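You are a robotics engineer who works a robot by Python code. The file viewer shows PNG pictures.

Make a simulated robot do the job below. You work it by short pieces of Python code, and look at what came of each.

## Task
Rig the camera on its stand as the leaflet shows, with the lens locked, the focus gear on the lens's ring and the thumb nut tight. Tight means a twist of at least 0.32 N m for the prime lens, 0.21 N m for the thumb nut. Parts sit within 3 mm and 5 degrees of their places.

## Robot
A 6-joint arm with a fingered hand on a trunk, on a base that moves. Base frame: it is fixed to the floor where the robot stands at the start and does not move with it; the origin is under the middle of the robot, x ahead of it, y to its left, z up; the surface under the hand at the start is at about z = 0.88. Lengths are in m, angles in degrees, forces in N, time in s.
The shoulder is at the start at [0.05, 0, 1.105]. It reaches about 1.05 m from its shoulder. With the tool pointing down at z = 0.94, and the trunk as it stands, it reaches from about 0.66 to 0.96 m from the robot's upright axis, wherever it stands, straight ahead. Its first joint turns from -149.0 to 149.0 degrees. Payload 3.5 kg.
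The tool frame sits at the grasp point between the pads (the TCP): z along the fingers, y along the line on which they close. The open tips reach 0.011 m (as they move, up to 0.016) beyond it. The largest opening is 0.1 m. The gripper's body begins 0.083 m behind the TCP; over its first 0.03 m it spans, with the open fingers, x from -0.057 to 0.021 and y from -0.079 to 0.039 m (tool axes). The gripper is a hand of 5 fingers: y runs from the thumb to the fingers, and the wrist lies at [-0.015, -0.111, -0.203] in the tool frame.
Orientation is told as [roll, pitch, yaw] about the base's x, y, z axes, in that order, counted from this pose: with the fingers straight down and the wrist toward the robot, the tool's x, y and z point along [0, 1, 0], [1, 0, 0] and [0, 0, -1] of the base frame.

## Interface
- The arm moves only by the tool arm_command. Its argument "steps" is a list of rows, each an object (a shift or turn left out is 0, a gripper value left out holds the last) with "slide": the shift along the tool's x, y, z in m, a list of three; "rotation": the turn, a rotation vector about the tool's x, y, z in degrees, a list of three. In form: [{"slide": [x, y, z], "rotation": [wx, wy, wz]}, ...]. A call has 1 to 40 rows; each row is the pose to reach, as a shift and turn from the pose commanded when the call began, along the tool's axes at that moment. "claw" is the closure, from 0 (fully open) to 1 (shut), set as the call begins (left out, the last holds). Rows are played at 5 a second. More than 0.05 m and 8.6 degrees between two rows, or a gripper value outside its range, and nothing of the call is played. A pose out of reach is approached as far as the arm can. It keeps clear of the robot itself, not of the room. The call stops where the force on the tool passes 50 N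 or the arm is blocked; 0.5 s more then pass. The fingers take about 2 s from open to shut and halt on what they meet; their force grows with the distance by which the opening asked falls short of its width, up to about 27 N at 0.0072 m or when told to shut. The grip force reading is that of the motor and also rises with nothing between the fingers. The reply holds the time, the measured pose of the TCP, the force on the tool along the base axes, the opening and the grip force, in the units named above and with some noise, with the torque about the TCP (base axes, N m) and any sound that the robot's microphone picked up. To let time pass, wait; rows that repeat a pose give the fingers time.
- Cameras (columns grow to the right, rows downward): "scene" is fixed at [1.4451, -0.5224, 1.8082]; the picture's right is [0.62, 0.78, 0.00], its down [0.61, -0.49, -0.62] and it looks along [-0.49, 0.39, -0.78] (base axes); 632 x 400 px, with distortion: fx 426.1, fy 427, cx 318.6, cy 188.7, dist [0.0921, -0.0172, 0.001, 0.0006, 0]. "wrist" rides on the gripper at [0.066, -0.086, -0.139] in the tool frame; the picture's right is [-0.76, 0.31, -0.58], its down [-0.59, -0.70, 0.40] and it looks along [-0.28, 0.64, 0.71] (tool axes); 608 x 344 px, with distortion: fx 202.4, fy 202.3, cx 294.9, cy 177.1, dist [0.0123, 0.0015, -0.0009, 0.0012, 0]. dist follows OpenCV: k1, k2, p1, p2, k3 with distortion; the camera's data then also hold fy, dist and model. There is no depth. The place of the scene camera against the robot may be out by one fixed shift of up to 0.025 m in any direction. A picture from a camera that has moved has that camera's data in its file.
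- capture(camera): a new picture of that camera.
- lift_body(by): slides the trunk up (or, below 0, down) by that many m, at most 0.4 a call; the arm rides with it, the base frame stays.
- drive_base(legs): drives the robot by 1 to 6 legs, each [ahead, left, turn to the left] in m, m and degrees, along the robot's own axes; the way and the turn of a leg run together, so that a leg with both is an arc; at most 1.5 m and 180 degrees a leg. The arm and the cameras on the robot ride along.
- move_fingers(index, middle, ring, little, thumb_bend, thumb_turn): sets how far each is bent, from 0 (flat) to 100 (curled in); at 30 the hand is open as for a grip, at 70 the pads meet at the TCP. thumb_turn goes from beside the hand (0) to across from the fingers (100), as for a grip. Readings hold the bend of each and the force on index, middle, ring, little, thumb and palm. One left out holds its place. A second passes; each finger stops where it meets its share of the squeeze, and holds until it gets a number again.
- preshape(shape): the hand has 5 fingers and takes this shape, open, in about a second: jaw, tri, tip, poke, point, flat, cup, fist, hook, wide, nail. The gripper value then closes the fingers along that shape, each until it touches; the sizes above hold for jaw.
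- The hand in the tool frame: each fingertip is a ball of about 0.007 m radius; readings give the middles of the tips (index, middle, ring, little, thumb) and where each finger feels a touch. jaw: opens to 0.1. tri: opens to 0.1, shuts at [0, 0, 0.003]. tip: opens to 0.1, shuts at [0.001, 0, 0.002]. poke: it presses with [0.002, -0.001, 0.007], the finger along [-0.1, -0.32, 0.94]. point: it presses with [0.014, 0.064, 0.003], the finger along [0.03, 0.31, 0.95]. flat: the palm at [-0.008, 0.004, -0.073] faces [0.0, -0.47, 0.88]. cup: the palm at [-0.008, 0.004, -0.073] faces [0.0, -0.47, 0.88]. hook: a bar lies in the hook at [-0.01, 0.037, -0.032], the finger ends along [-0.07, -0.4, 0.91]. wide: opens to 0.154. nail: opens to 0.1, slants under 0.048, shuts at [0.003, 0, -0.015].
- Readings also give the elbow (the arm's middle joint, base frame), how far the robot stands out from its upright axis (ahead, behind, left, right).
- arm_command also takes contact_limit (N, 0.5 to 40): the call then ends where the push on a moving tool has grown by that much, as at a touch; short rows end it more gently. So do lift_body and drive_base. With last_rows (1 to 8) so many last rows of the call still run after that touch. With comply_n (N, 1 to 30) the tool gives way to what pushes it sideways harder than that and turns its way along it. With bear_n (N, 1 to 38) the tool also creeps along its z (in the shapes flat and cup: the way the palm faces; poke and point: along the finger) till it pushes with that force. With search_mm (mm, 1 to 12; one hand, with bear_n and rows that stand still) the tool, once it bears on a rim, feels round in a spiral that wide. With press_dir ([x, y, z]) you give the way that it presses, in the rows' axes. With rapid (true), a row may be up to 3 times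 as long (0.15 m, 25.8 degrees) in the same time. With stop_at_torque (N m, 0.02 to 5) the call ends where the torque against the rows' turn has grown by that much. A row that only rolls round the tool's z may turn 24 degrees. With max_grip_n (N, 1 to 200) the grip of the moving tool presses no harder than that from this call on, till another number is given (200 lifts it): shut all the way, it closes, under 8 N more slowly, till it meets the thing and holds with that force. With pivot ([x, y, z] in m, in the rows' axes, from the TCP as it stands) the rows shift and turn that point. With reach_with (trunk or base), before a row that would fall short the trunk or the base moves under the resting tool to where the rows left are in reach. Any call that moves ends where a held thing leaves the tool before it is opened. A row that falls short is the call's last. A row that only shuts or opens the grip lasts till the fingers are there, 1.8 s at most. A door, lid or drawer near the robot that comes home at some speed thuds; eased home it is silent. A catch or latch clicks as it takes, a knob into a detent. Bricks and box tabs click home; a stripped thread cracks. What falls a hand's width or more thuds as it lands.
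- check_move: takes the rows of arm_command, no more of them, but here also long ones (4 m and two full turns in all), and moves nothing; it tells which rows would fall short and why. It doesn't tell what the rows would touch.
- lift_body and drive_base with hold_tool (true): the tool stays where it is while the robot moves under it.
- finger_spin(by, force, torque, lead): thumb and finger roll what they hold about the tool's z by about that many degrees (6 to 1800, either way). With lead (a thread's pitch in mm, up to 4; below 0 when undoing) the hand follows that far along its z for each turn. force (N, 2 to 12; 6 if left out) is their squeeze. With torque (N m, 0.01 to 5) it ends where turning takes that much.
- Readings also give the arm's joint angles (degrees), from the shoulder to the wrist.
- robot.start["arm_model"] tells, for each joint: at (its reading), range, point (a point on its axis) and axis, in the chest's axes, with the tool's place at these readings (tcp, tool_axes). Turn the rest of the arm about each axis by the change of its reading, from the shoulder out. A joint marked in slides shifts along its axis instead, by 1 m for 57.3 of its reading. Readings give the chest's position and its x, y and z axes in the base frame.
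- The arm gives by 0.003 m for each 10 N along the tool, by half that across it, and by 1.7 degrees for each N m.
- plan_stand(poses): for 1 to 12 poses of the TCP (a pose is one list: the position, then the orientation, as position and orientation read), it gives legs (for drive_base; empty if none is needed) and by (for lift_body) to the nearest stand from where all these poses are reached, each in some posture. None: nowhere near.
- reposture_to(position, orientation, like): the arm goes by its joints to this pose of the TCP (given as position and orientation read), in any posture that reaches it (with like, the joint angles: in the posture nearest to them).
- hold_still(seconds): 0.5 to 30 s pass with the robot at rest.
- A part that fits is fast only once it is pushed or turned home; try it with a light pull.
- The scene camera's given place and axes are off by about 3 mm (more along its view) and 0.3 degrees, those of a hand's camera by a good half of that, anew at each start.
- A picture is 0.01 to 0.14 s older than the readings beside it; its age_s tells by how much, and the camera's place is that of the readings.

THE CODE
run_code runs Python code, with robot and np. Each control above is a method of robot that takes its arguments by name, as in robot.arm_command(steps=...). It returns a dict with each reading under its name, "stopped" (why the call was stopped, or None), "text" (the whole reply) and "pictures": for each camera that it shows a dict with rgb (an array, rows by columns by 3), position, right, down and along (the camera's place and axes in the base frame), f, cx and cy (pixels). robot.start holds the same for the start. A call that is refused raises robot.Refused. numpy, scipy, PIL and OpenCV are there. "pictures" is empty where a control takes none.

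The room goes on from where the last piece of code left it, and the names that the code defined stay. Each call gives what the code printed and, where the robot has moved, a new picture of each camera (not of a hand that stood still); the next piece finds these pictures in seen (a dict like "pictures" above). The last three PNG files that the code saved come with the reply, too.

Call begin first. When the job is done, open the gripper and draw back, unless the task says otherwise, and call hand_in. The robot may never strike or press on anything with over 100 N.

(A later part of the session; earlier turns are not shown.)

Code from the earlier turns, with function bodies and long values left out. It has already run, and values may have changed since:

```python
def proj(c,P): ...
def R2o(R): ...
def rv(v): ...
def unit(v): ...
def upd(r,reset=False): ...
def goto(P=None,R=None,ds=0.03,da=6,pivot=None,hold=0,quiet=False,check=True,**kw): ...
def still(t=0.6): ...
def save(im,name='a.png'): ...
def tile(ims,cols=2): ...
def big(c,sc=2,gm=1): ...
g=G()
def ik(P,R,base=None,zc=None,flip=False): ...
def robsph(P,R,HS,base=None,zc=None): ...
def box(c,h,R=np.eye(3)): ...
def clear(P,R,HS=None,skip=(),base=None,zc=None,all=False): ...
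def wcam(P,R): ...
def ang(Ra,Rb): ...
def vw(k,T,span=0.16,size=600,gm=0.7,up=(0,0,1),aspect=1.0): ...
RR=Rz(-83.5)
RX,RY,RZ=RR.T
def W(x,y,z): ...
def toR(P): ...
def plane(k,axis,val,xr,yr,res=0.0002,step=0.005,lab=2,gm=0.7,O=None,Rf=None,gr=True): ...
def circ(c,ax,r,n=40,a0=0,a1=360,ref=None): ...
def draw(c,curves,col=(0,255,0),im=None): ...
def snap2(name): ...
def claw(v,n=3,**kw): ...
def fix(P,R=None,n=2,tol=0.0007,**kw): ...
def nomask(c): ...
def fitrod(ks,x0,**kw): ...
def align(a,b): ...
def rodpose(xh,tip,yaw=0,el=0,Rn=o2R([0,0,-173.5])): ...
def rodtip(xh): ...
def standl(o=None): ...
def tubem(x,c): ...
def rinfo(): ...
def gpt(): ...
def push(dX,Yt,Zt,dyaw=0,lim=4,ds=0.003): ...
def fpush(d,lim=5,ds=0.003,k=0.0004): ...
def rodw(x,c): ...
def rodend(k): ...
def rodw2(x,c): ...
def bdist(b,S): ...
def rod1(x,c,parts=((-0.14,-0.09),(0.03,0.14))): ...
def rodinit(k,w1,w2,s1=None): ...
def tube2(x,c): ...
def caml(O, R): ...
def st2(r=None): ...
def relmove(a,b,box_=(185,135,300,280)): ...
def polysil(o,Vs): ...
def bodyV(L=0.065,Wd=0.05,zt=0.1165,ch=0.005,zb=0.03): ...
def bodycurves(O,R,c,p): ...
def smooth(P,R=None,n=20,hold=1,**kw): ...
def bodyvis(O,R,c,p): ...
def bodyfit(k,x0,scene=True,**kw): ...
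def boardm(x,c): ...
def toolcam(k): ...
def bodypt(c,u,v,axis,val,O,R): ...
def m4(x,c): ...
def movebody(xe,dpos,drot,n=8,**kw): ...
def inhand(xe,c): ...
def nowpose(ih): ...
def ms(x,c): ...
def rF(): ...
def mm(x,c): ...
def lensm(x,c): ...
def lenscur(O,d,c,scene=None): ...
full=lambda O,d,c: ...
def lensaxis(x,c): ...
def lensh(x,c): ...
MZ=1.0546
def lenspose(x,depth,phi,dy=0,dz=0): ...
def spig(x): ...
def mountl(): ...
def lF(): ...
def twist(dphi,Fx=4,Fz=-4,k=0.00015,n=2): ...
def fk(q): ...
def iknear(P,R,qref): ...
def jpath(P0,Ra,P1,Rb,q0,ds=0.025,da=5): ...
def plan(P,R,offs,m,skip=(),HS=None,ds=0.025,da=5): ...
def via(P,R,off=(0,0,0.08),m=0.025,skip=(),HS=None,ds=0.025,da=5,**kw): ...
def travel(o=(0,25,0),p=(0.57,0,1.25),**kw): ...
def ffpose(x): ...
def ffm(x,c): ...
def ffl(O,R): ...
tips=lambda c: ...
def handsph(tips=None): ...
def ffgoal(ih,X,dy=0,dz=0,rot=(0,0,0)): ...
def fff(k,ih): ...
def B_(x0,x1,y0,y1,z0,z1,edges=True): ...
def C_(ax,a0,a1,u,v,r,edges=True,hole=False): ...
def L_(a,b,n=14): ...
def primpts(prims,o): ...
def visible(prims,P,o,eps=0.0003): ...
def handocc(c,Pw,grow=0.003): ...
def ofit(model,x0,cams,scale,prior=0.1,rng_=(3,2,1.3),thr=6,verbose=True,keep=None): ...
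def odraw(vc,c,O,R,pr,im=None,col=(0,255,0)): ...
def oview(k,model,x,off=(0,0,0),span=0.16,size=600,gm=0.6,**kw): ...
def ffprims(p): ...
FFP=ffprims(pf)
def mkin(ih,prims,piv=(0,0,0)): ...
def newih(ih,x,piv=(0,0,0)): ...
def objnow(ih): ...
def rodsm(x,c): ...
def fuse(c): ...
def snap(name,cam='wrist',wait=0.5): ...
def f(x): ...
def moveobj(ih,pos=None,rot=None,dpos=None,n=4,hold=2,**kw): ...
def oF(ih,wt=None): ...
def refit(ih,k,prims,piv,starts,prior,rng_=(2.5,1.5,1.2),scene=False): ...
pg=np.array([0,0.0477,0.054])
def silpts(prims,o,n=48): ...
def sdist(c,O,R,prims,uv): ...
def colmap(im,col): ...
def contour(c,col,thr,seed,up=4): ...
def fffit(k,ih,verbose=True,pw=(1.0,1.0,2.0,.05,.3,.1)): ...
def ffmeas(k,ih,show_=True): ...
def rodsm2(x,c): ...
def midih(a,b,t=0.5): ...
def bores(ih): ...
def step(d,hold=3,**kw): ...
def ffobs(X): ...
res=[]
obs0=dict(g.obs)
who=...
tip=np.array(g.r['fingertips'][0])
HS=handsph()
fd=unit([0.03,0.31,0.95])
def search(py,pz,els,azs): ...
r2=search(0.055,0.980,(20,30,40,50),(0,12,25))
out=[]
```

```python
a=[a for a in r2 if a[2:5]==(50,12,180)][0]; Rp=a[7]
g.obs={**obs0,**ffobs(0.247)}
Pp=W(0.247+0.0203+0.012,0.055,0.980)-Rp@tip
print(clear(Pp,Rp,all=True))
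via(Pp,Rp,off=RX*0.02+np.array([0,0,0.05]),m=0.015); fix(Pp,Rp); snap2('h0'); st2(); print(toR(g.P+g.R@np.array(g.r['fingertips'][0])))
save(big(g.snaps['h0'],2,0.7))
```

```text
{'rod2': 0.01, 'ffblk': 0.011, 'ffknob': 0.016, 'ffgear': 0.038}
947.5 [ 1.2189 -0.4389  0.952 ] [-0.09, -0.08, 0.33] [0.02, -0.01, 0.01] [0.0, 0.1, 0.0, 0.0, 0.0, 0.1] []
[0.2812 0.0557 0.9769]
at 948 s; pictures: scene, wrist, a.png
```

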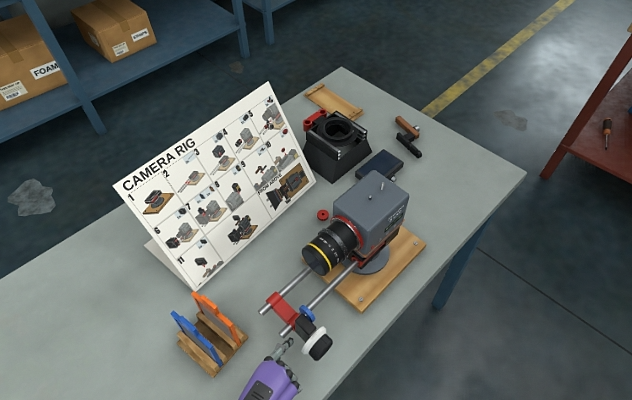

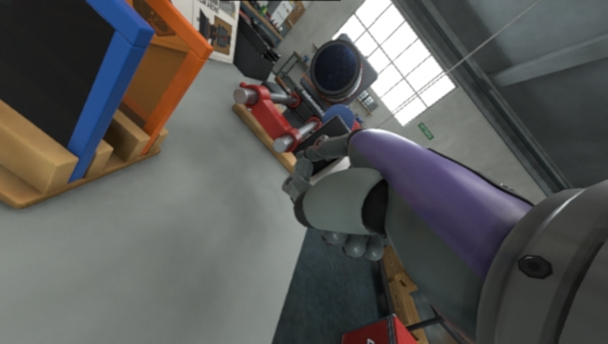

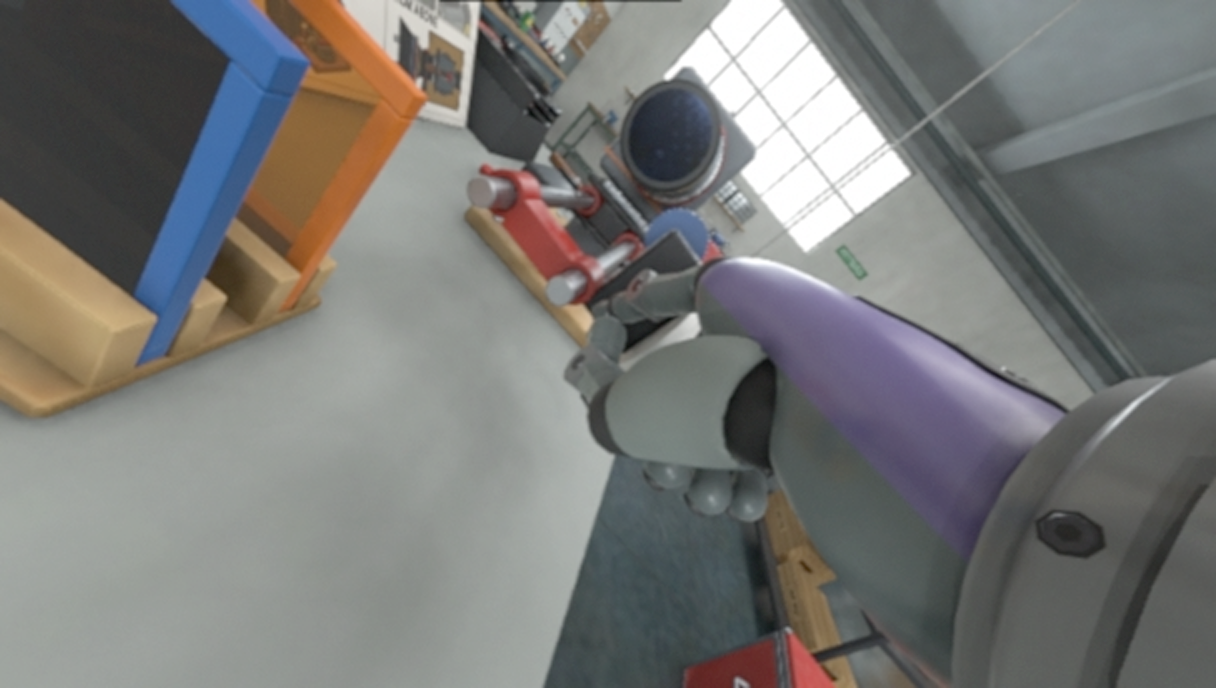

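```python
k='h0'; print(toR(g.snaps[k]['position']))
A=plane(k,'x',0.2845,(-0.07,0.07),(0.93,1.03),0.0002); v=vw(k,W(0.24,0.0,0.99),0.18,700,0.6)
save(tile([A,v['rgb']]))
```

```text
[0.4749 0.0449 1.0401]
at 948 s; pictures: a.png
```

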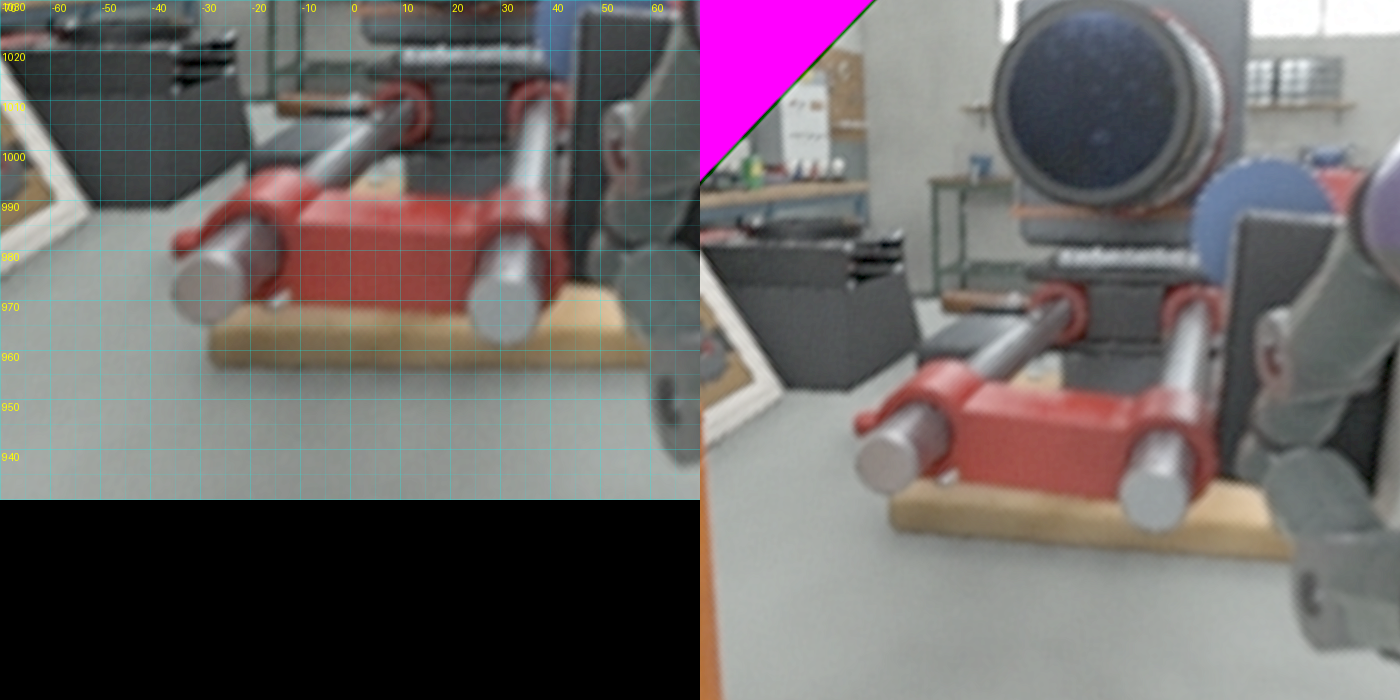

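```python
def tipR(i=0): return toR(g.P+g.R@np.array(g.r['fingertips'][i]))
def FR(): return RR.T@np.array(g.r.get('mean force',g.r['contact_force']))
goto(g.cP+RZ*0.002-RY*0.002,quiet=True)
for i in range(7):
    r=goto(g.cP-RX*0.01,ds=0.003,hold=0,contact_limit=5,quiet=True); print(tipR().round(4),RR.T@np.array(r['contact_force']),r['finger forces'][0],r.get('sound'))
    if r['stopped']: break
snap2('h1')
```

```text
[0.2697 0.0552 0.9781] [-1.059   0.4226 -0.2   ] 0.0 None
[0.2641 0.0541 0.9764] [ 5.8306 -0.0604  1.1   ] 4.5 None
t 951.9 P [1.2164, -0.4209, 0.9537] o [-4.5, -22.3, 112.9] F [2.0, -7.1, -0.3] T [0.16, 0.01, 0.19] w 0.0928 gf 0.1 stop: stopped in row 4: the force on the tool changed by as much as was asked; the commanded pose now lies on the row's line, as far along as the tool got
   > touch: [[0.01, 0.0682, 0.0017], -, -, -, -]
   > joints allow a turn about the tool's z of: [50.0, -210.0]
   > stopped in row 4: the force on the tool changed by as much as was asked; the commanded pose now lies on the row's line, as far along as the tool got
[0.2644 0.0554 0.9766] [ 7.2808  1.1834 -0.3   ] 7.5 None
at 952 s; pictures: scene, wrist
```

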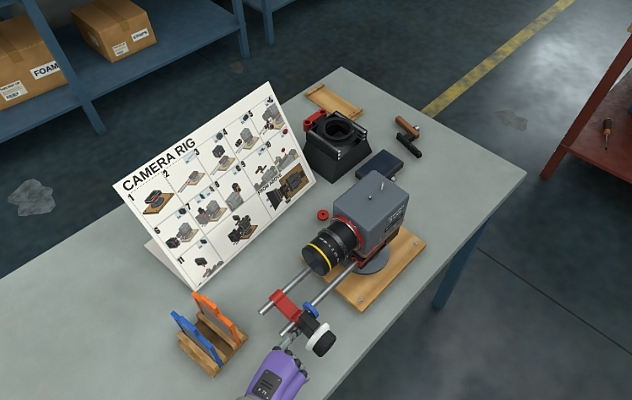

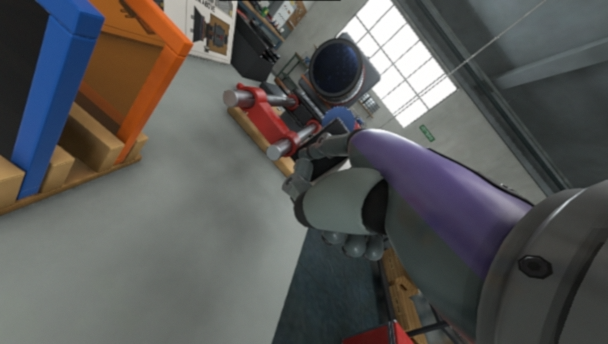

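```python
goto(g.cP+RX*0.02,ds=0.01,quiet=True); goto(g.cP+RZ*0.07+RX*0.01+RY*0.01,quiet=True)
snap2('h2')
def mF(x,c): return W(*x[:3]),RR@rv(x[3:6]),FFP
xF=ofit(mF,[0.246,0.001,0.9695,-4,0,0],[g.snaps['h2'],g.snaps['h2s']],[.001]*3+[1]*3,prior=0.1)
save(tile([oview('h2',mF,xF,(0,0.03,0.02),0.2,700),oview('h2s',mF,xF,(0,0.03,0.02),0.22,700)]))
```

```text
fit [ 0.2387  0.0014  0.9696 -4.0254  5.2261  0.0401] n [230, 280] med 0.31
at 955 s; pictures: scene, wrist, a.png
```

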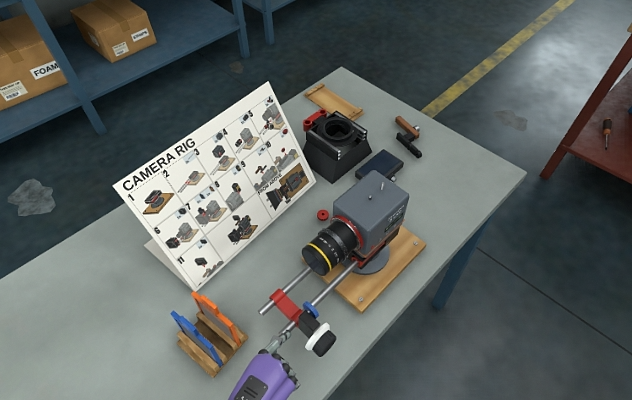

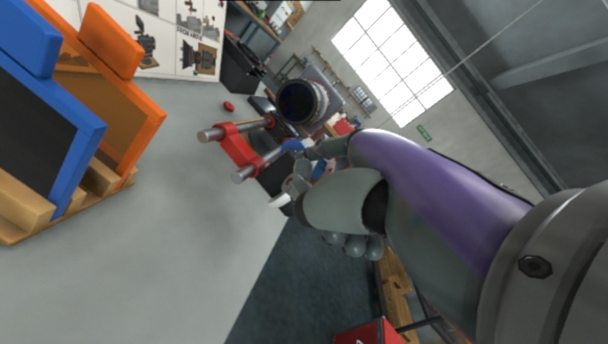

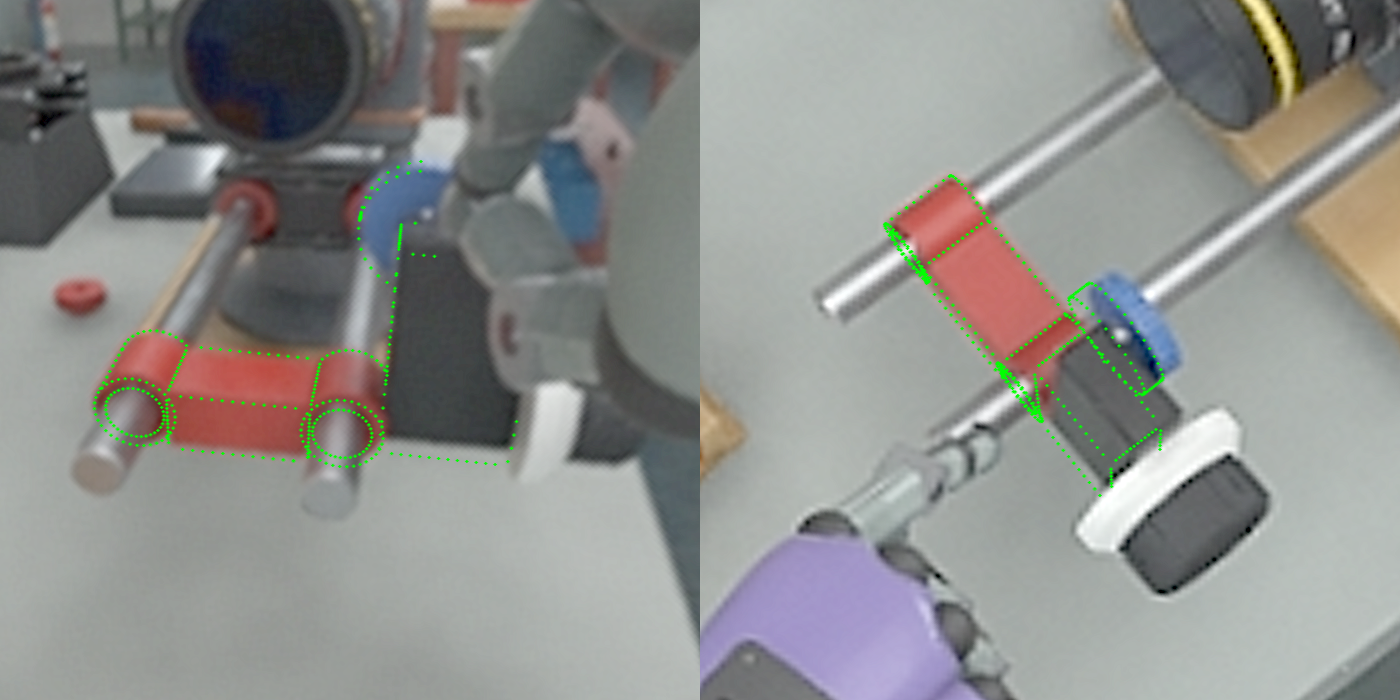

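```python
for st in ([0.238,0.001,0.9695,-4,0,4],[0.238,0.001,0.9695,-4,-2,6]):
    xF=ofit(mF,st,[g.snaps['h2'],g.snaps['h2s']],[.001]*3+[1]*3,prior=0.2,rng_=(2,1.5,1.2))
save(tile([oview('h2',mF,xF,(0,0.03,0.02),0.2,700),oview('h2s',mF,xF,(0,0.03,0.02),0.22,700)]))
goto(g.cP+RZ*0.08,quiet=True)
upd(robot.preshape(shape='tri')); claw(0.5,4); print(g.r['fingertips'])
```

```text
fit [ 0.2376  0.0012  0.9695 -4.3719  1.1295  2.0967] n [250, 338] med 0.25
fit [ 0.2377  0.0014  0.9698 -4.1881  0.4575  2.1872] n [262, 314] med 0.28
[[0.0092, 0.0326, 0.0033], [-0.0088, 0.0328, 0.004], [-0.0242, -0.0174, -0.0415], [-0.0339, -0.0162, -0.0474], [-0.0006, -0.0331, 0.0024]]
at 959 s; pictures: scene, wrist, a.png
```

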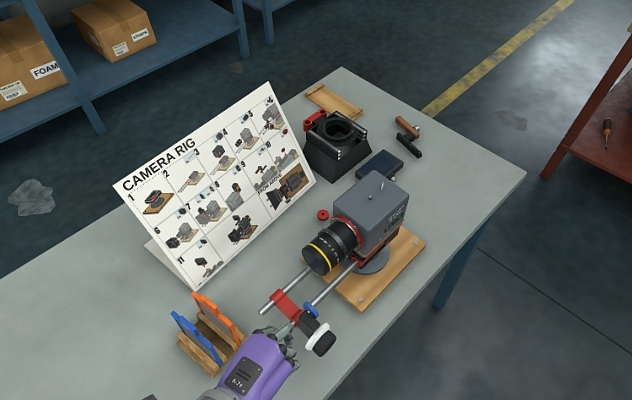

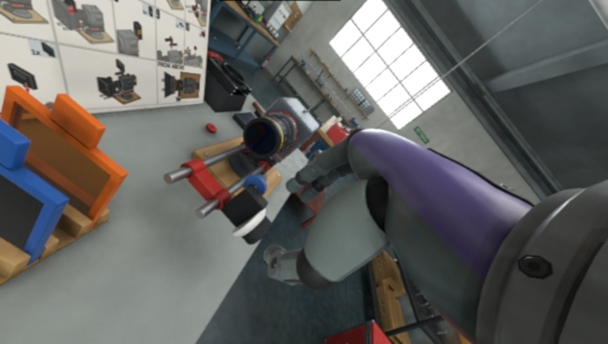

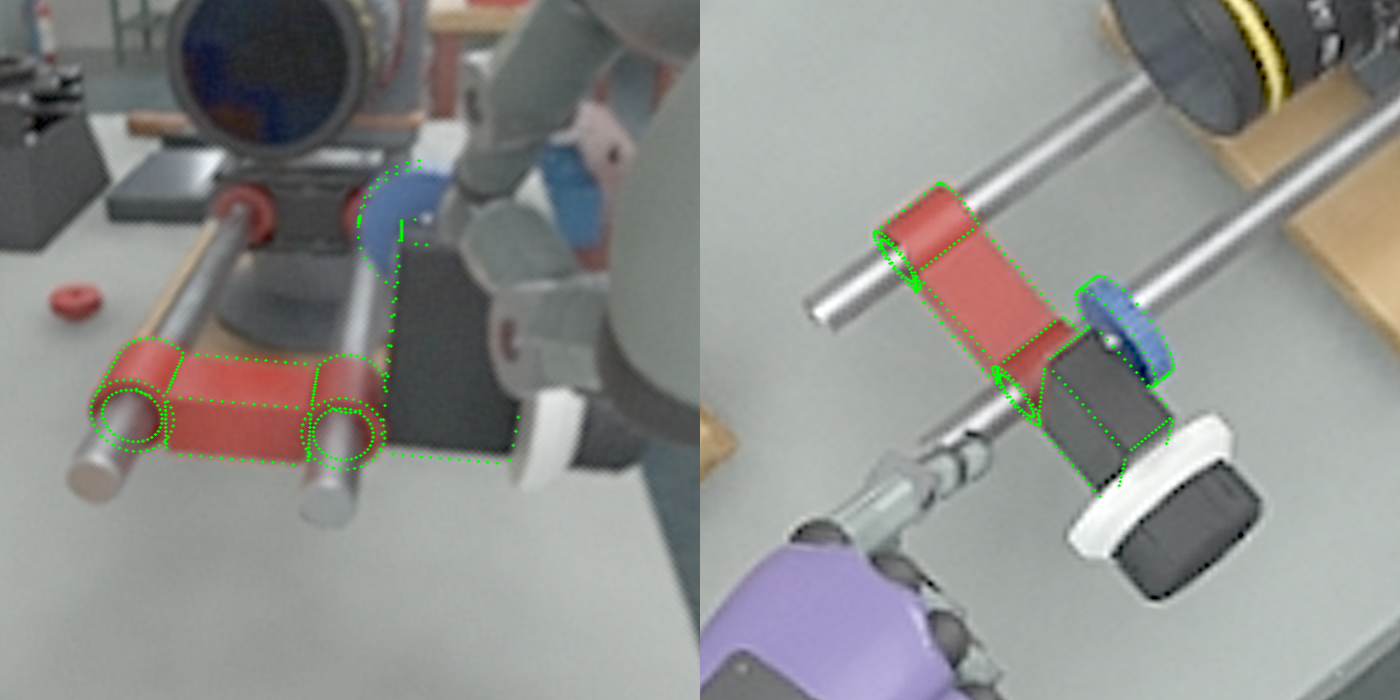

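```python
OF,RF,_=mF(xF,None)
ln=np.radians(33); Rt=np.zeros((3,3)); Rt[:,1]=[-1,0,0]; Rt[:,2]=[0,-np.sin(ln),-np.cos(ln)]; Rt[:,0]=np.cross(Rt[:,1],Rt[:,2])
Rt=rv([0,6,0])@Rt
cp=np.array([-0.0012,0.0512,0.0512]); pt=cp-Rt@[0,0,0.003]
Rg=RF@Rt; Pg=OF+RF@pt
g.obs=obs0
HSg=handsph([[0.0094,0.0215,0.0036],[-0.0094,0.0215,0.004],[-0.0229,-0.0192,-0.0551],[-0.0317,-0.0164,-0.0632],[0,-0.0215,0.003]])
for X in (0.2,0.16,0.14,0.122):
    Rr=RR@rv([-1,0,0]); print(X,clear(W(X,0,0.969)+Rr@pt,Rr@Rt,HSg,all=True),ik(W(X,0,0.969)+Rr@pt,Rr@Rt))
g.obs={**obs0,**ffobs(0.238)}
Pa=Pg-Rg[:,2]*0.045
print(clear(Pa,Rg,all=True),clear(Pg,Rg,all=True))
via(Pa,Rg,off=(0,0,0.04),m=0.015); fix(Pa,Rg); snap2('h3')
xF=ofit(mF,xF,[g.snaps['h3']],[.001]*3+[1]*3,prior=0.5,rng_=(2,1.5,1.2))
save(oview('h3',mF,xF,(0,0.03,0.03),0.2,800))
```

```text
0.2 {'lens': 0.009, 'rod2': 0.034, 'rod1': 0.075, 'cam': 0.085} (array([ -5.5,  87.4,   0. ,   8.8, -50.3, -64.4, 116.7]), True)
0.16 {'lens': 0.007, 'rod2': 0.034, 'cam': 0.046, 'stand': 0.067} (array([ -1.9,  87.4,   0. ,   8.8, -49.3, -61.6, 114.1]), True)
0.14 {'lens': 0.007, 'cam': 0.027, 'rod2': 0.034, 'stand': 0.049} (array([ -0. ,  87.4,   0. ,   8.8, -48.7, -60.2, 112.7]), True)
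0.122 {'lens': 0.007, 'cam': 0.012, 'stand': 0.033, 'rod2': 0.034} (array([  1.6,  87.4,   0. ,   8.8, -48.1, -59. , 111.5]), True)
{'ffgear': 0.018, 'ffblk': 0.021, 'ffknob': 0.024, 'lens': 0.047} {'ffknob': -0.009, 'ffblk': 0.007, 'ffgear': 0.01, 'lens': 0.03}
fit [ 0.2363 -0.0016  0.9668 -4.509   0.7376  2.6534] n [265] med 0.27
at 963 s; pictures: scene, wrist, a.png
```

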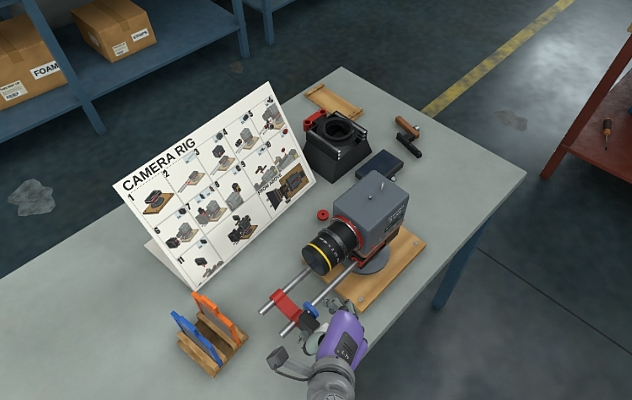

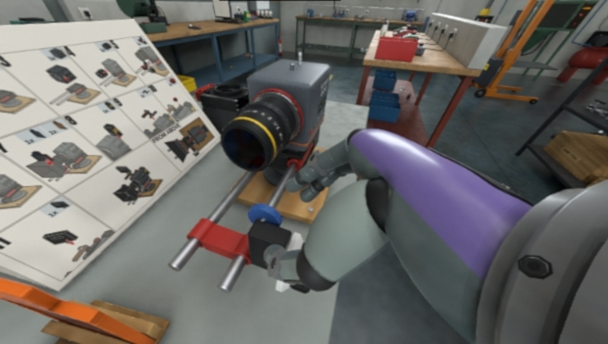

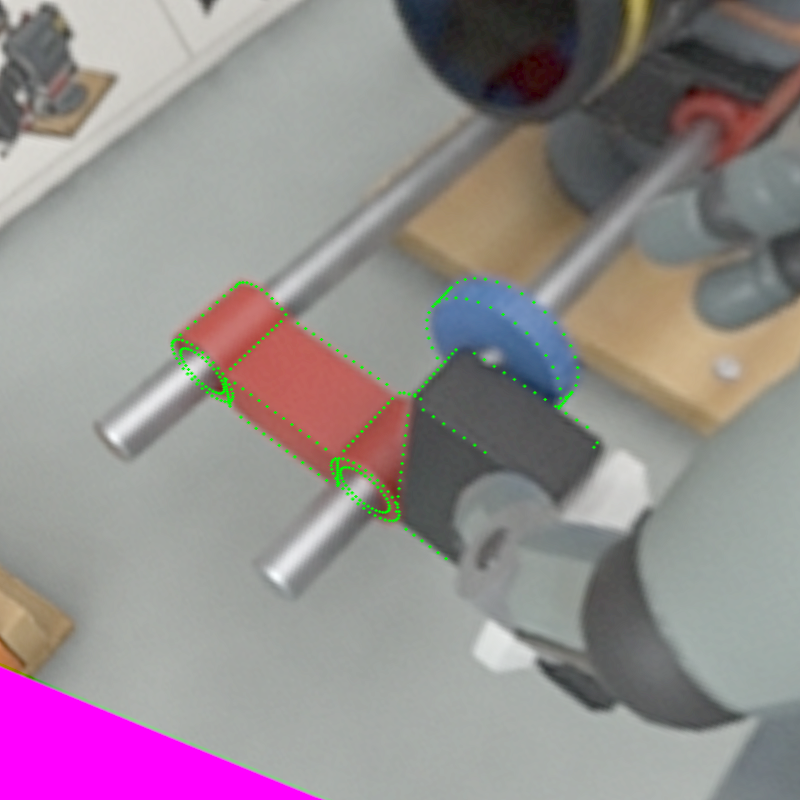

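```python
xF[:3]=(xF[:3]+[0.2377,0.0014,0.9698])/2
OF,RF,_=mF(xF,None); Rg=RF@Rt; Pg=OF+RF@pt
HS=handsph(); Sx=robsph(Pg,Rg,HS); d=bdist(g.obs['ffknob'],Sx)
for j in np.argsort(d)[:4]: print(j,len(HS),d[j].round(4),(HS[j] if j<len(HS) else 'arm'),(RF.T@(Sx[j,:3]-OF)).round(4))
```

```text
82 103 -0.0113 [-0.0404  0.     -0.026   0.009 ] [-0.001   0.1009  0.0535]
83 103 -0.0103 [-0.0404  0.     -0.026   0.008 ] [-0.001   0.1009  0.0535]
81 103 -0.0096 [-0.0409  0.0065 -0.0275  0.009 ] [-0.0073  0.1021  0.0552]
80 103 -0.0079 [-0.0414  0.013  -0.029   0.009 ] [-0.0137  0.1033  0.0568]
at 963 s; pictures: none, as the robot has not moved
```

```python
still(0.5); print(g.r['fingertips'],g.r['bend'],g.r['shape'],g.r['gripper_width'])
print(g.snaps['h3']['tips'],g.snaps['g9']['tips'])
```

```text
[[0.0092, 0.0326, 0.0033], [-0.0088, 0.0328, 0.004], [-0.0242, -0.0174, -0.0415], [-0.0339, -0.0162, -0.0474], [-0.0006, -0.0331, 0.0024]] [50.0, 50.0, 94.0, 95.0, 50.0, 100.0] tri 0.0507
[[0.0092, 0.0326, 0.0033], [-0.0088, 0.0328, 0.004], [-0.0242, -0.0174, -0.0415], [-0.0339, -0.0162, -0.0474], [-0.0006, -0.0331, 0.0024]] [[0.0091, 0.0323, 0.0043], [-0.0092, 0.0316, 0.0034], [-0.0232, -0.0168, -0.041], [-0.0332, -0.0166, -0.0486], [-0.0012, -0.0342, 0.0027]]
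at 964 s; pictures: scene, wrist
```

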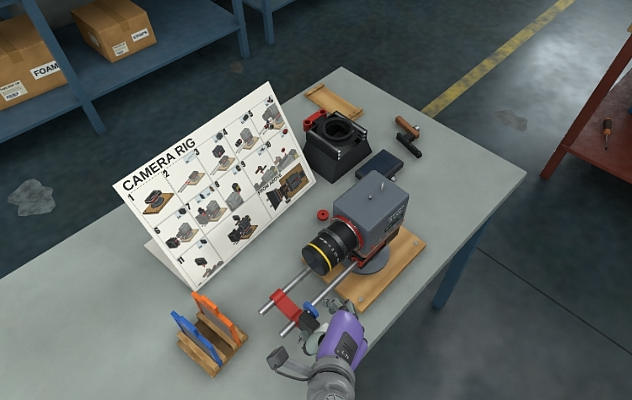

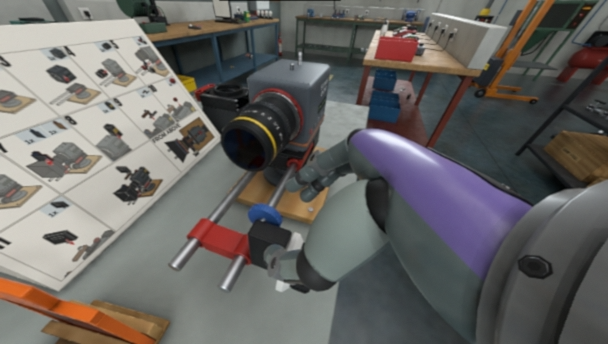

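```python
def wprim(b,O,R):
    b=dict(b); b['c']=O+R@b['c']; b['R']=R@b['R']; return b
knob=C_('y',0.09,0.112,0.0035,0.018,0.023)
for L in (22,25,27,30):
    ln=np.radians(L); Rt=np.zeros((3,3)); Rt[:,1]=[-1,0,0]; Rt[:,2]=[0,-np.sin(ln),-np.cos(ln)]; Rt[:,0]=np.cross(Rt[:,1],Rt[:,2]); Rt=rv([0,6,0])@Rt
    cp=np.array([-0.0012,0.0520,0.0520]); pt=cp-Rt@[0,0,0.003]
    g.obs={'disc':wprim(FFP[7],OF,RF),'knob':wprim(knob,OF,RF)}; a=clear(OF+RF@pt,RF@Rt,all=True)
    g.obs=obs0; Rr=RR@rv([-1,0,0]); print(L,a,clear(W(0.122,0,0.969)+Rr@pt,Rr@Rt,HSg,all=True))
```

```text
22 {'disc': 0.01, 'knob': 0.014} {'lens': 0.006, 'cam': 0.008, 'rod2': 0.035, 'stand': 0.035}
25 {'disc': 0.008, 'knob': 0.011} {'lens': 0.006, 'cam': 0.009, 'stand': 0.035, 'rod2': 0.035}
27 {'disc': 0.007, 'knob': 0.01} {'lens': 0.007, 'cam': 0.01, 'stand': 0.034, 'rod2': 0.035}
30 {'disc': 0.006, 'knob': 0.007} {'lens': 0.007, 'cam': 0.011, 'stand': 0.034, 'rod2': 0.035}
at 964 s; pictures: none, as the robot has not moved
```

```python
ln=np.radians(27); Rt=np.zeros((3,3)); Rt[:,1]=[-1,0,0]; Rt[:,2]=[0,-np.sin(ln),-np.cos(ln)]; Rt[:,0]=np.cross(Rt[:,1],Rt[:,2]); Rt=rv([0,6,0])@Rt
pt=cp-Rt@[0,0,0.003]; Rg=RF@Rt; Pg=OF+RF@pt
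goto(Pg-Rg[:,2]*0.04,Rg,quiet=True); r=goto(Pg,Rg,ds=0.005,contact_limit=2,hold=1); fix(Pg,Rg); snap('h4')
xF=ofit(mF,xF,[g.snaps['h4']],[.001]*3+[1]*3,prior=0.5,rng_=(2,1.5,1.2))
O,R,_=mF(xF,None); print([ (R.T@(g.P+g.R@np.array(t)-O)).round(4) for t in g.r['fingertips']])
save(oview('h4',mF,xF,(0,0.03,0.03),0.2,800))
```

```text
t 966.4 P [1.1805, -0.3411, 1.0158] o [31.2, -6.5, 98.3] F [-0.3, -0.3, 1.3] T [-0.04, -0.01, 0.01] w 0.0507 gf 0.0 stop: None
   > joints allow a turn about the tool's z of: [80.0, -70.0]
fit [ 0.236  -0.0003  0.9672 -5.0386 -0.6318  2.0472] n [225] med 0.34
[array([-0.0313,  0.0441,  0.0627]), array([-0.033 ,  0.0599,  0.0541]), array([0.0205, 0.0951, 0.081 ]), array([0.0193, 0.1064, 0.0821]), array([0.0331, 0.0545, 0.0506])]
at 968 s; pictures: scene, wrist, a.png
```

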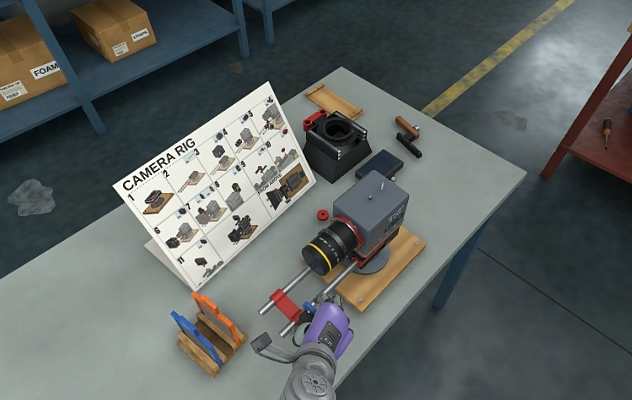

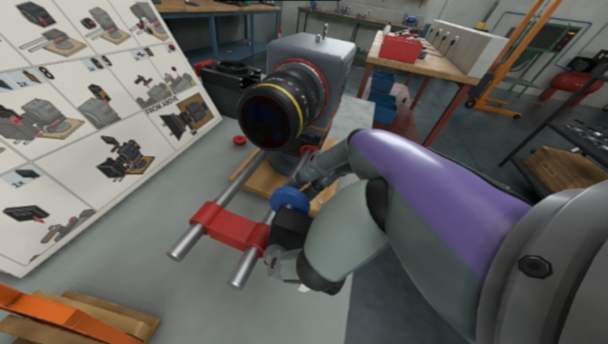

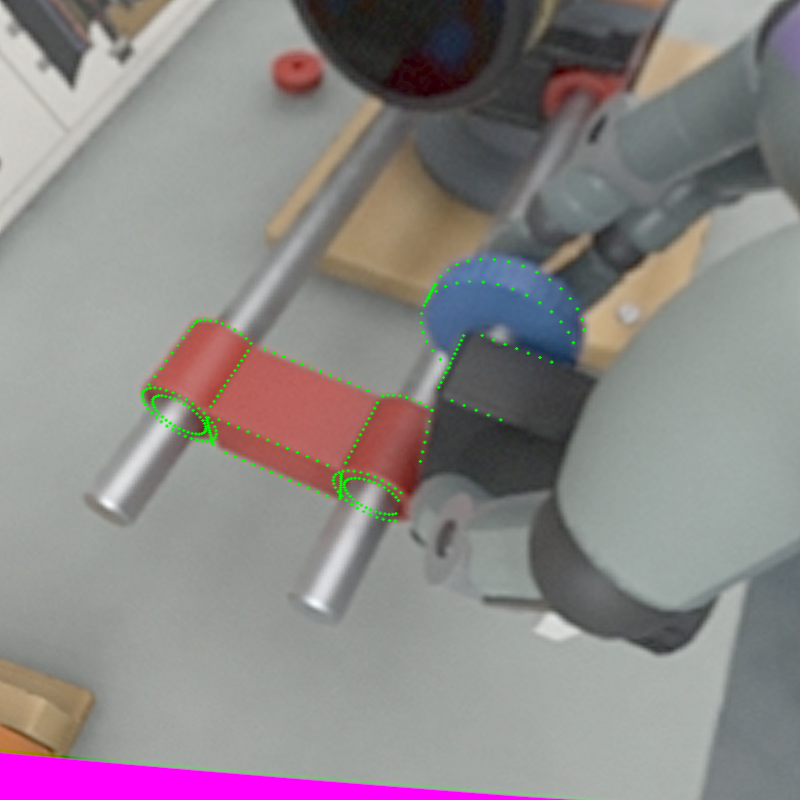

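```python
goto(g.cP+g.cR[:,2]*0.0015-RZ*0.001-RX*0.001,quiet=True,hold=1)
claw(1.0,8,max_grip_n=14); st2(); print(g.r['fingertips'],g.r['gripper_width']); snap('h5')
O,R,_=mF(xF,None); ihA=(g.R.T@(O-g.P),g.R.T@R)
ihA,x,m=refit(ihA,'h5',FFP,pg,[0]*6,[.5,.5,.8,.3,.3,.3],rng_=(2.5,1.5,1.2)); oF(ihA)
print([None if t is None else (ihA[1].T@(np.array(t)-ihA[0])).round(4) for t in g.r['touch']])
```

```text
971.4 [ 1.1802 -0.3432  1.0156] [-0.3, 0.34, 0.23] [-0.04, 0.01, 0.0] [7.7, 5.2, 0.0, 0.0, 12.3, 0.1] [0.0037, 0.0029, None, None, 0.0026]
[[0.0094, 0.018, 0.004], [-0.0091, 0.0168, 0.0022], [-0.023, -0.0191, -0.0547], [-0.032, -0.0186, -0.0621], [-0.0002, -0.0237, 0.0035]] 0.0249
fit [ 0.0013 -0.0003 -0.001   0.1414  0.3486 -0.3655  0.      0.    ] n [238] med 0.35
obj [ 0.2366 -0.0005  0.9662] [-4.9 -0.3  1.7] F [-0.5 -1.   0.1] T [ 0.04 -0.04  0.  ] fing 25.5  
[array([-0.0144,  0.0432,  0.0564]), array([-0.0149,  0.0605,  0.0483]), None, None, array([0.016 , 0.0527, 0.048 ])]
at 972 s; pictures: scene, wrist
```

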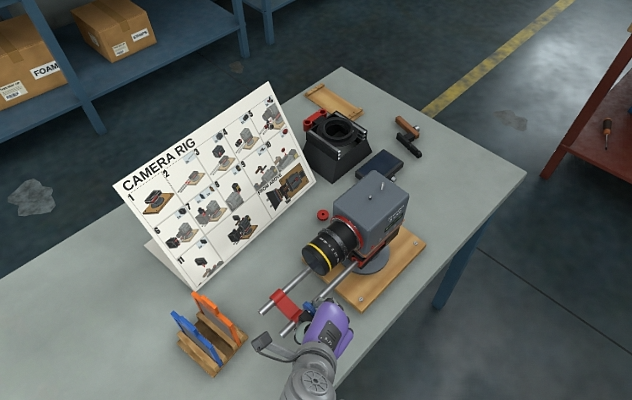

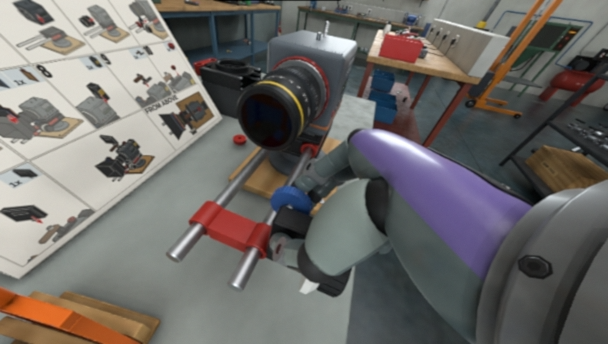

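```python
moveobj(ihA,rot=(-1.5,0,0),dpos=(0,0,0.0005),n=5); oF(ihA)
def slide(ih,Xt,stepx=0.008,wt=3.3,lim=2.5,kz=0.0004):
    for i in range(30):
        p,w=objnow(ih); d=Xt-p[0]
        if d>-0.001: return True
        F=FR(); dz=np.clip((F[2]+wt)*kz,-0.001,0.001) if abs(F[2]+wt)>0.7 else 0; dy=np.clip(F[1]*kz,-0.001,0.001) if abs(F[1])>0.8 else 0
        r=goto(g.cP+RR@np.array([max(d,-stepx),dy,dz]),ds=0.003,hold=2,contact_limit=lim,quiet=True); F,T=oF(ih)
        if r['stopped'] or F[0]>lim: return False
slide(ihA,0.175); snap2('h6')
ihA,x,m=refit(ihA,'h6',FFP,pg,[0]*6,[.5,.5,.8,.3,.3,.3],rng_=(2.5,1.5,1.2)); oF(ihA)
```

```text
obj [ 0.2373 -0.0024  0.9682] [-1.6 -0.1 -0.1] F [-0.1 -0.2 -4.2] T [-0.22 -0.    0.04] fing 24.8  
obj [ 0.2288 -0.0003  0.9683] [-1.6 -0.1 -0.1] F [ 0.3 -0.3 -4. ] T [-0.21  0.02  0.01] fing 26.8  
obj [ 0.2199 -0.0013  0.9691] [-1.6 -0.1 -0.1] F [ 0.8 -0.2 -3.7] T [-0.2   0.01 -0.01] fing 26.3  
obj [0.2125 0.0001 0.9681] [-1.6 -0.1 -0.1] F [-0.2  0.  -4. ] T [-0.2   0.01  0.02] fing 26.0  
obj [ 0.2047 -0.0019  0.9667] [-1.7 -0.1 -0.1] F [-0.2 -0.4 -4.3] T [-0.2  -0.02  0.05] fing 26.0  
obj [ 0.197  -0.0004  0.9668] [-1.7 -0.1 -0.1] F [-0.  -0.2 -3.9] T [-0.2   0.01  0.01] fing 26.1  
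obj [ 0.1882 -0.0011  0.9665] [-1.7 -0.1 -0.1] F [ 0.2 -0.6 -4.4] T [-0.2   0.    0.04] fing 26.0  
obj [ 0.1797 -0.0014  0.9673] [-1.7 -0.1 -0.1] F [ 0.6  0.4 -3.2] T [-0.18  0.02 -0.05] fing 25.7  
obj [ 0.1761 -0.0013  0.9677] [-1.7 -0.1 -0.1] F [ 0.4  0.1 -2.9] T [-0.18  0.   -0.02] fing 25.0  
obj [ 0.1757 -0.002   0.9679] [-1.7 -0.2 -0.1] F [ 0.3  0.1 -2.8] T [-0.15 -0.05  0.01] fing 25.5  
fit [ 0.0009 -0.0001 -0.0004  0.398   1.3876  0.6567  0.      0.    ] n [225] med 0.33
obj [ 0.1759 -0.0012  0.9668] [-1.2  1.2  0.5] F [ 0.6  0.2 -3. ] T [-0.18 -0.01 -0.02] fing 25.5
at 984 s; pictures: scene, wrist
```

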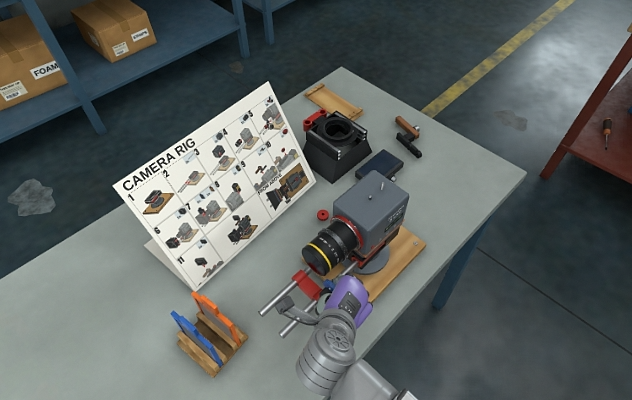

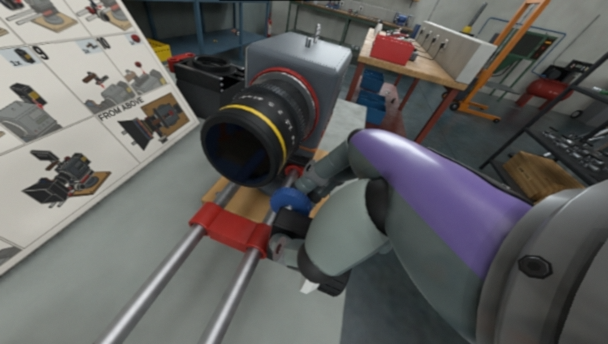

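```python
slide(ihA,0.136,stepx=0.006); snap2('h7')
ihA,x,m=refit(ihA,'h7',FFP,pg,[0]*6,[.5,.5,.8,.3,.3,.3],rng_=(2.5,1.5,1.2)); oF(ihA)
k='h7'; c=g.snaps[k]; v=vw(k,W(0.12,0.03,1.03),0.13,700,0.55)
im=draw(v,[circ(W(xx,0,MZ),RX,0.037,60) for xx in(0.1045,0.1145)],(255,0,0)); O,R,pr=m(x,c); im=odraw(v,c,O,R,pr,im)
save(tile([v['rgb'],im]))
```

```text
obj [ 0.1705 -0.0004  0.9669] [-1.3  1.2  0.5] F [ 0.3 -0.6 -2.8] T [-0.13 -0.02 -0.01] fing 25.5  
obj [ 0.1635 -0.0011  0.9668] [-1.3  1.2  0.5] F [ 0.5  0.2 -1.4] T [-0.12 -0.02 -0.02] fing 26.0  
obj [0.1558 0.0008 0.967 ] [-1.3  1.2  0.5] F [ 0.5 -0.5 -2.8] T [-0.11 -0.01  0.  ] fing 25.3  
obj [0.1515 0.0005 0.9673] [-1.3  1.2  0.5] F [ 0.5 -0.  -2.5] T [-0.16  0.02  0.01] fing 25.3  
obj [ 0.1461 -0.0012  0.9672] [-1.3  1.2  0.5] F [ 1.  -1.2 -3.2] T [-0.15  0.05 -0.  ] fing 25.1  
obj [0.1408 0.0002 0.9687] [-1.2  1.3  0.4] F [ 0.8 -1.2 -4.8] T [-0.18  0.02  0.03] fing 25.3  
obj [ 0.1352 -0.0003  0.9672] [-1.2  1.3  0.4] F [ 0.7 -0.7 -3.7] T [-0.16 -0.01  0.03] fing 25.6  
fit [ 0.0002 -0.0001  0.0011 -0.1086 -0.3927 -0.7049  0.      0.    ] n [183] med 0.22
obj [ 0.1347 -0.0007  0.9682] [-1.3  0.9 -0.2] F [ 0.4 -0.6 -4.5] T [-0.17 -0.    0.02] fing 25.8
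at 992 s; pictures: scene, wrist, a.png
```

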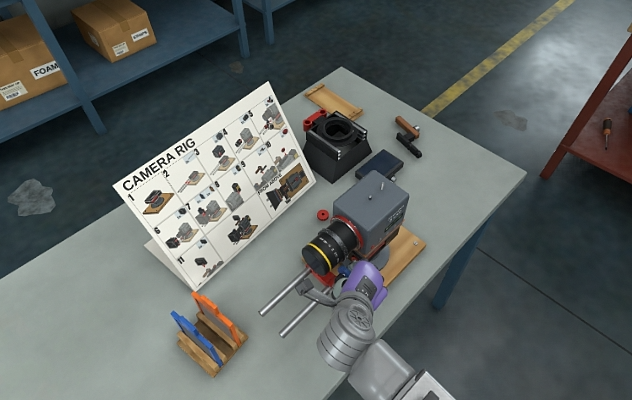

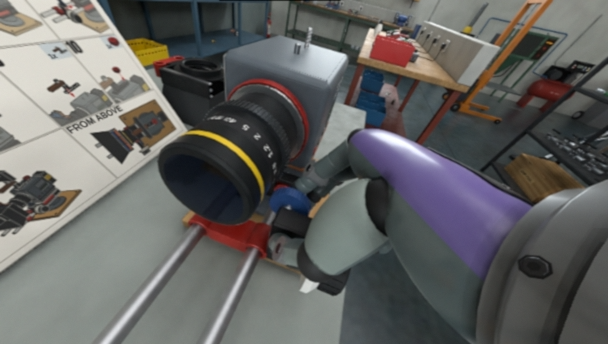

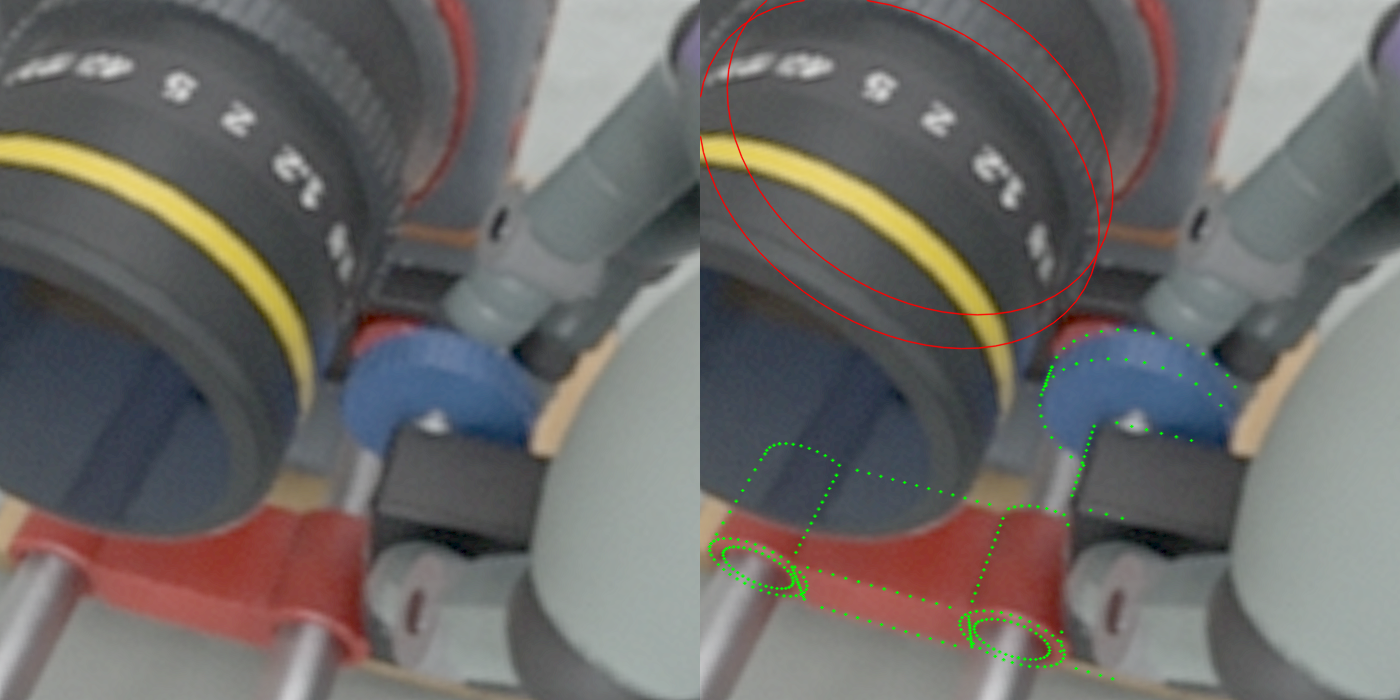

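```python
slide(ihA,0.1218,stepx=0.004); snap2('h8')
ihA,x,m=refit(ihA,'h8',FFP,pg,[0]*6,[.5,.5,.8,.3,.3,.3],rng_=(2,1.5,1.2)); oF(ihA)
k='h8'; c=g.snaps[k]; v=vw(k,W(0.115,0.03,1.03),0.11,700,0.5)
im=draw(v,[circ(W(xx,0,MZ),RX,0.037,60) for xx in(0.1045,0.1145)],(255,0,0)); O,R,pr=m(x,c); im=odraw(v,c,O,R,pr,im)
save(tile([v['rgb'],im]))
```

```text
obj [ 0.1317 -0.002   0.968 ] [-1.3  0.9 -0.3] F [ 0.6 -0.4 -3.8] T [-0.16  0.   -0.01] fing 25.6  
obj [ 0.1251 -0.0013  0.9682] [-1.3  0.9 -0.3] F [ 0.2  0.  -3.5] T [-0.17 -0.03 -0.  ] fing 25.9  
obj [ 0.1227 -0.0006  0.9676] [-1.3  0.9 -0.3] F [ 0.8  0.3 -3. ] T [-0.19 -0.05 -0.02] fing 26.3  
fit [ 0.0001 -0.0003  0.0002  0.4471  0.5065  0.9165  0.      0.    ] n [163] med 0.28
obj [0.1228 0.0001 0.9676] [-0.8  1.4  0.6] F [ 0.3 -0.4 -2.4] T [-0.11 -0.02 -0.01] fing 26.7
at 996 s; pictures: scene, wrist, a.png
```

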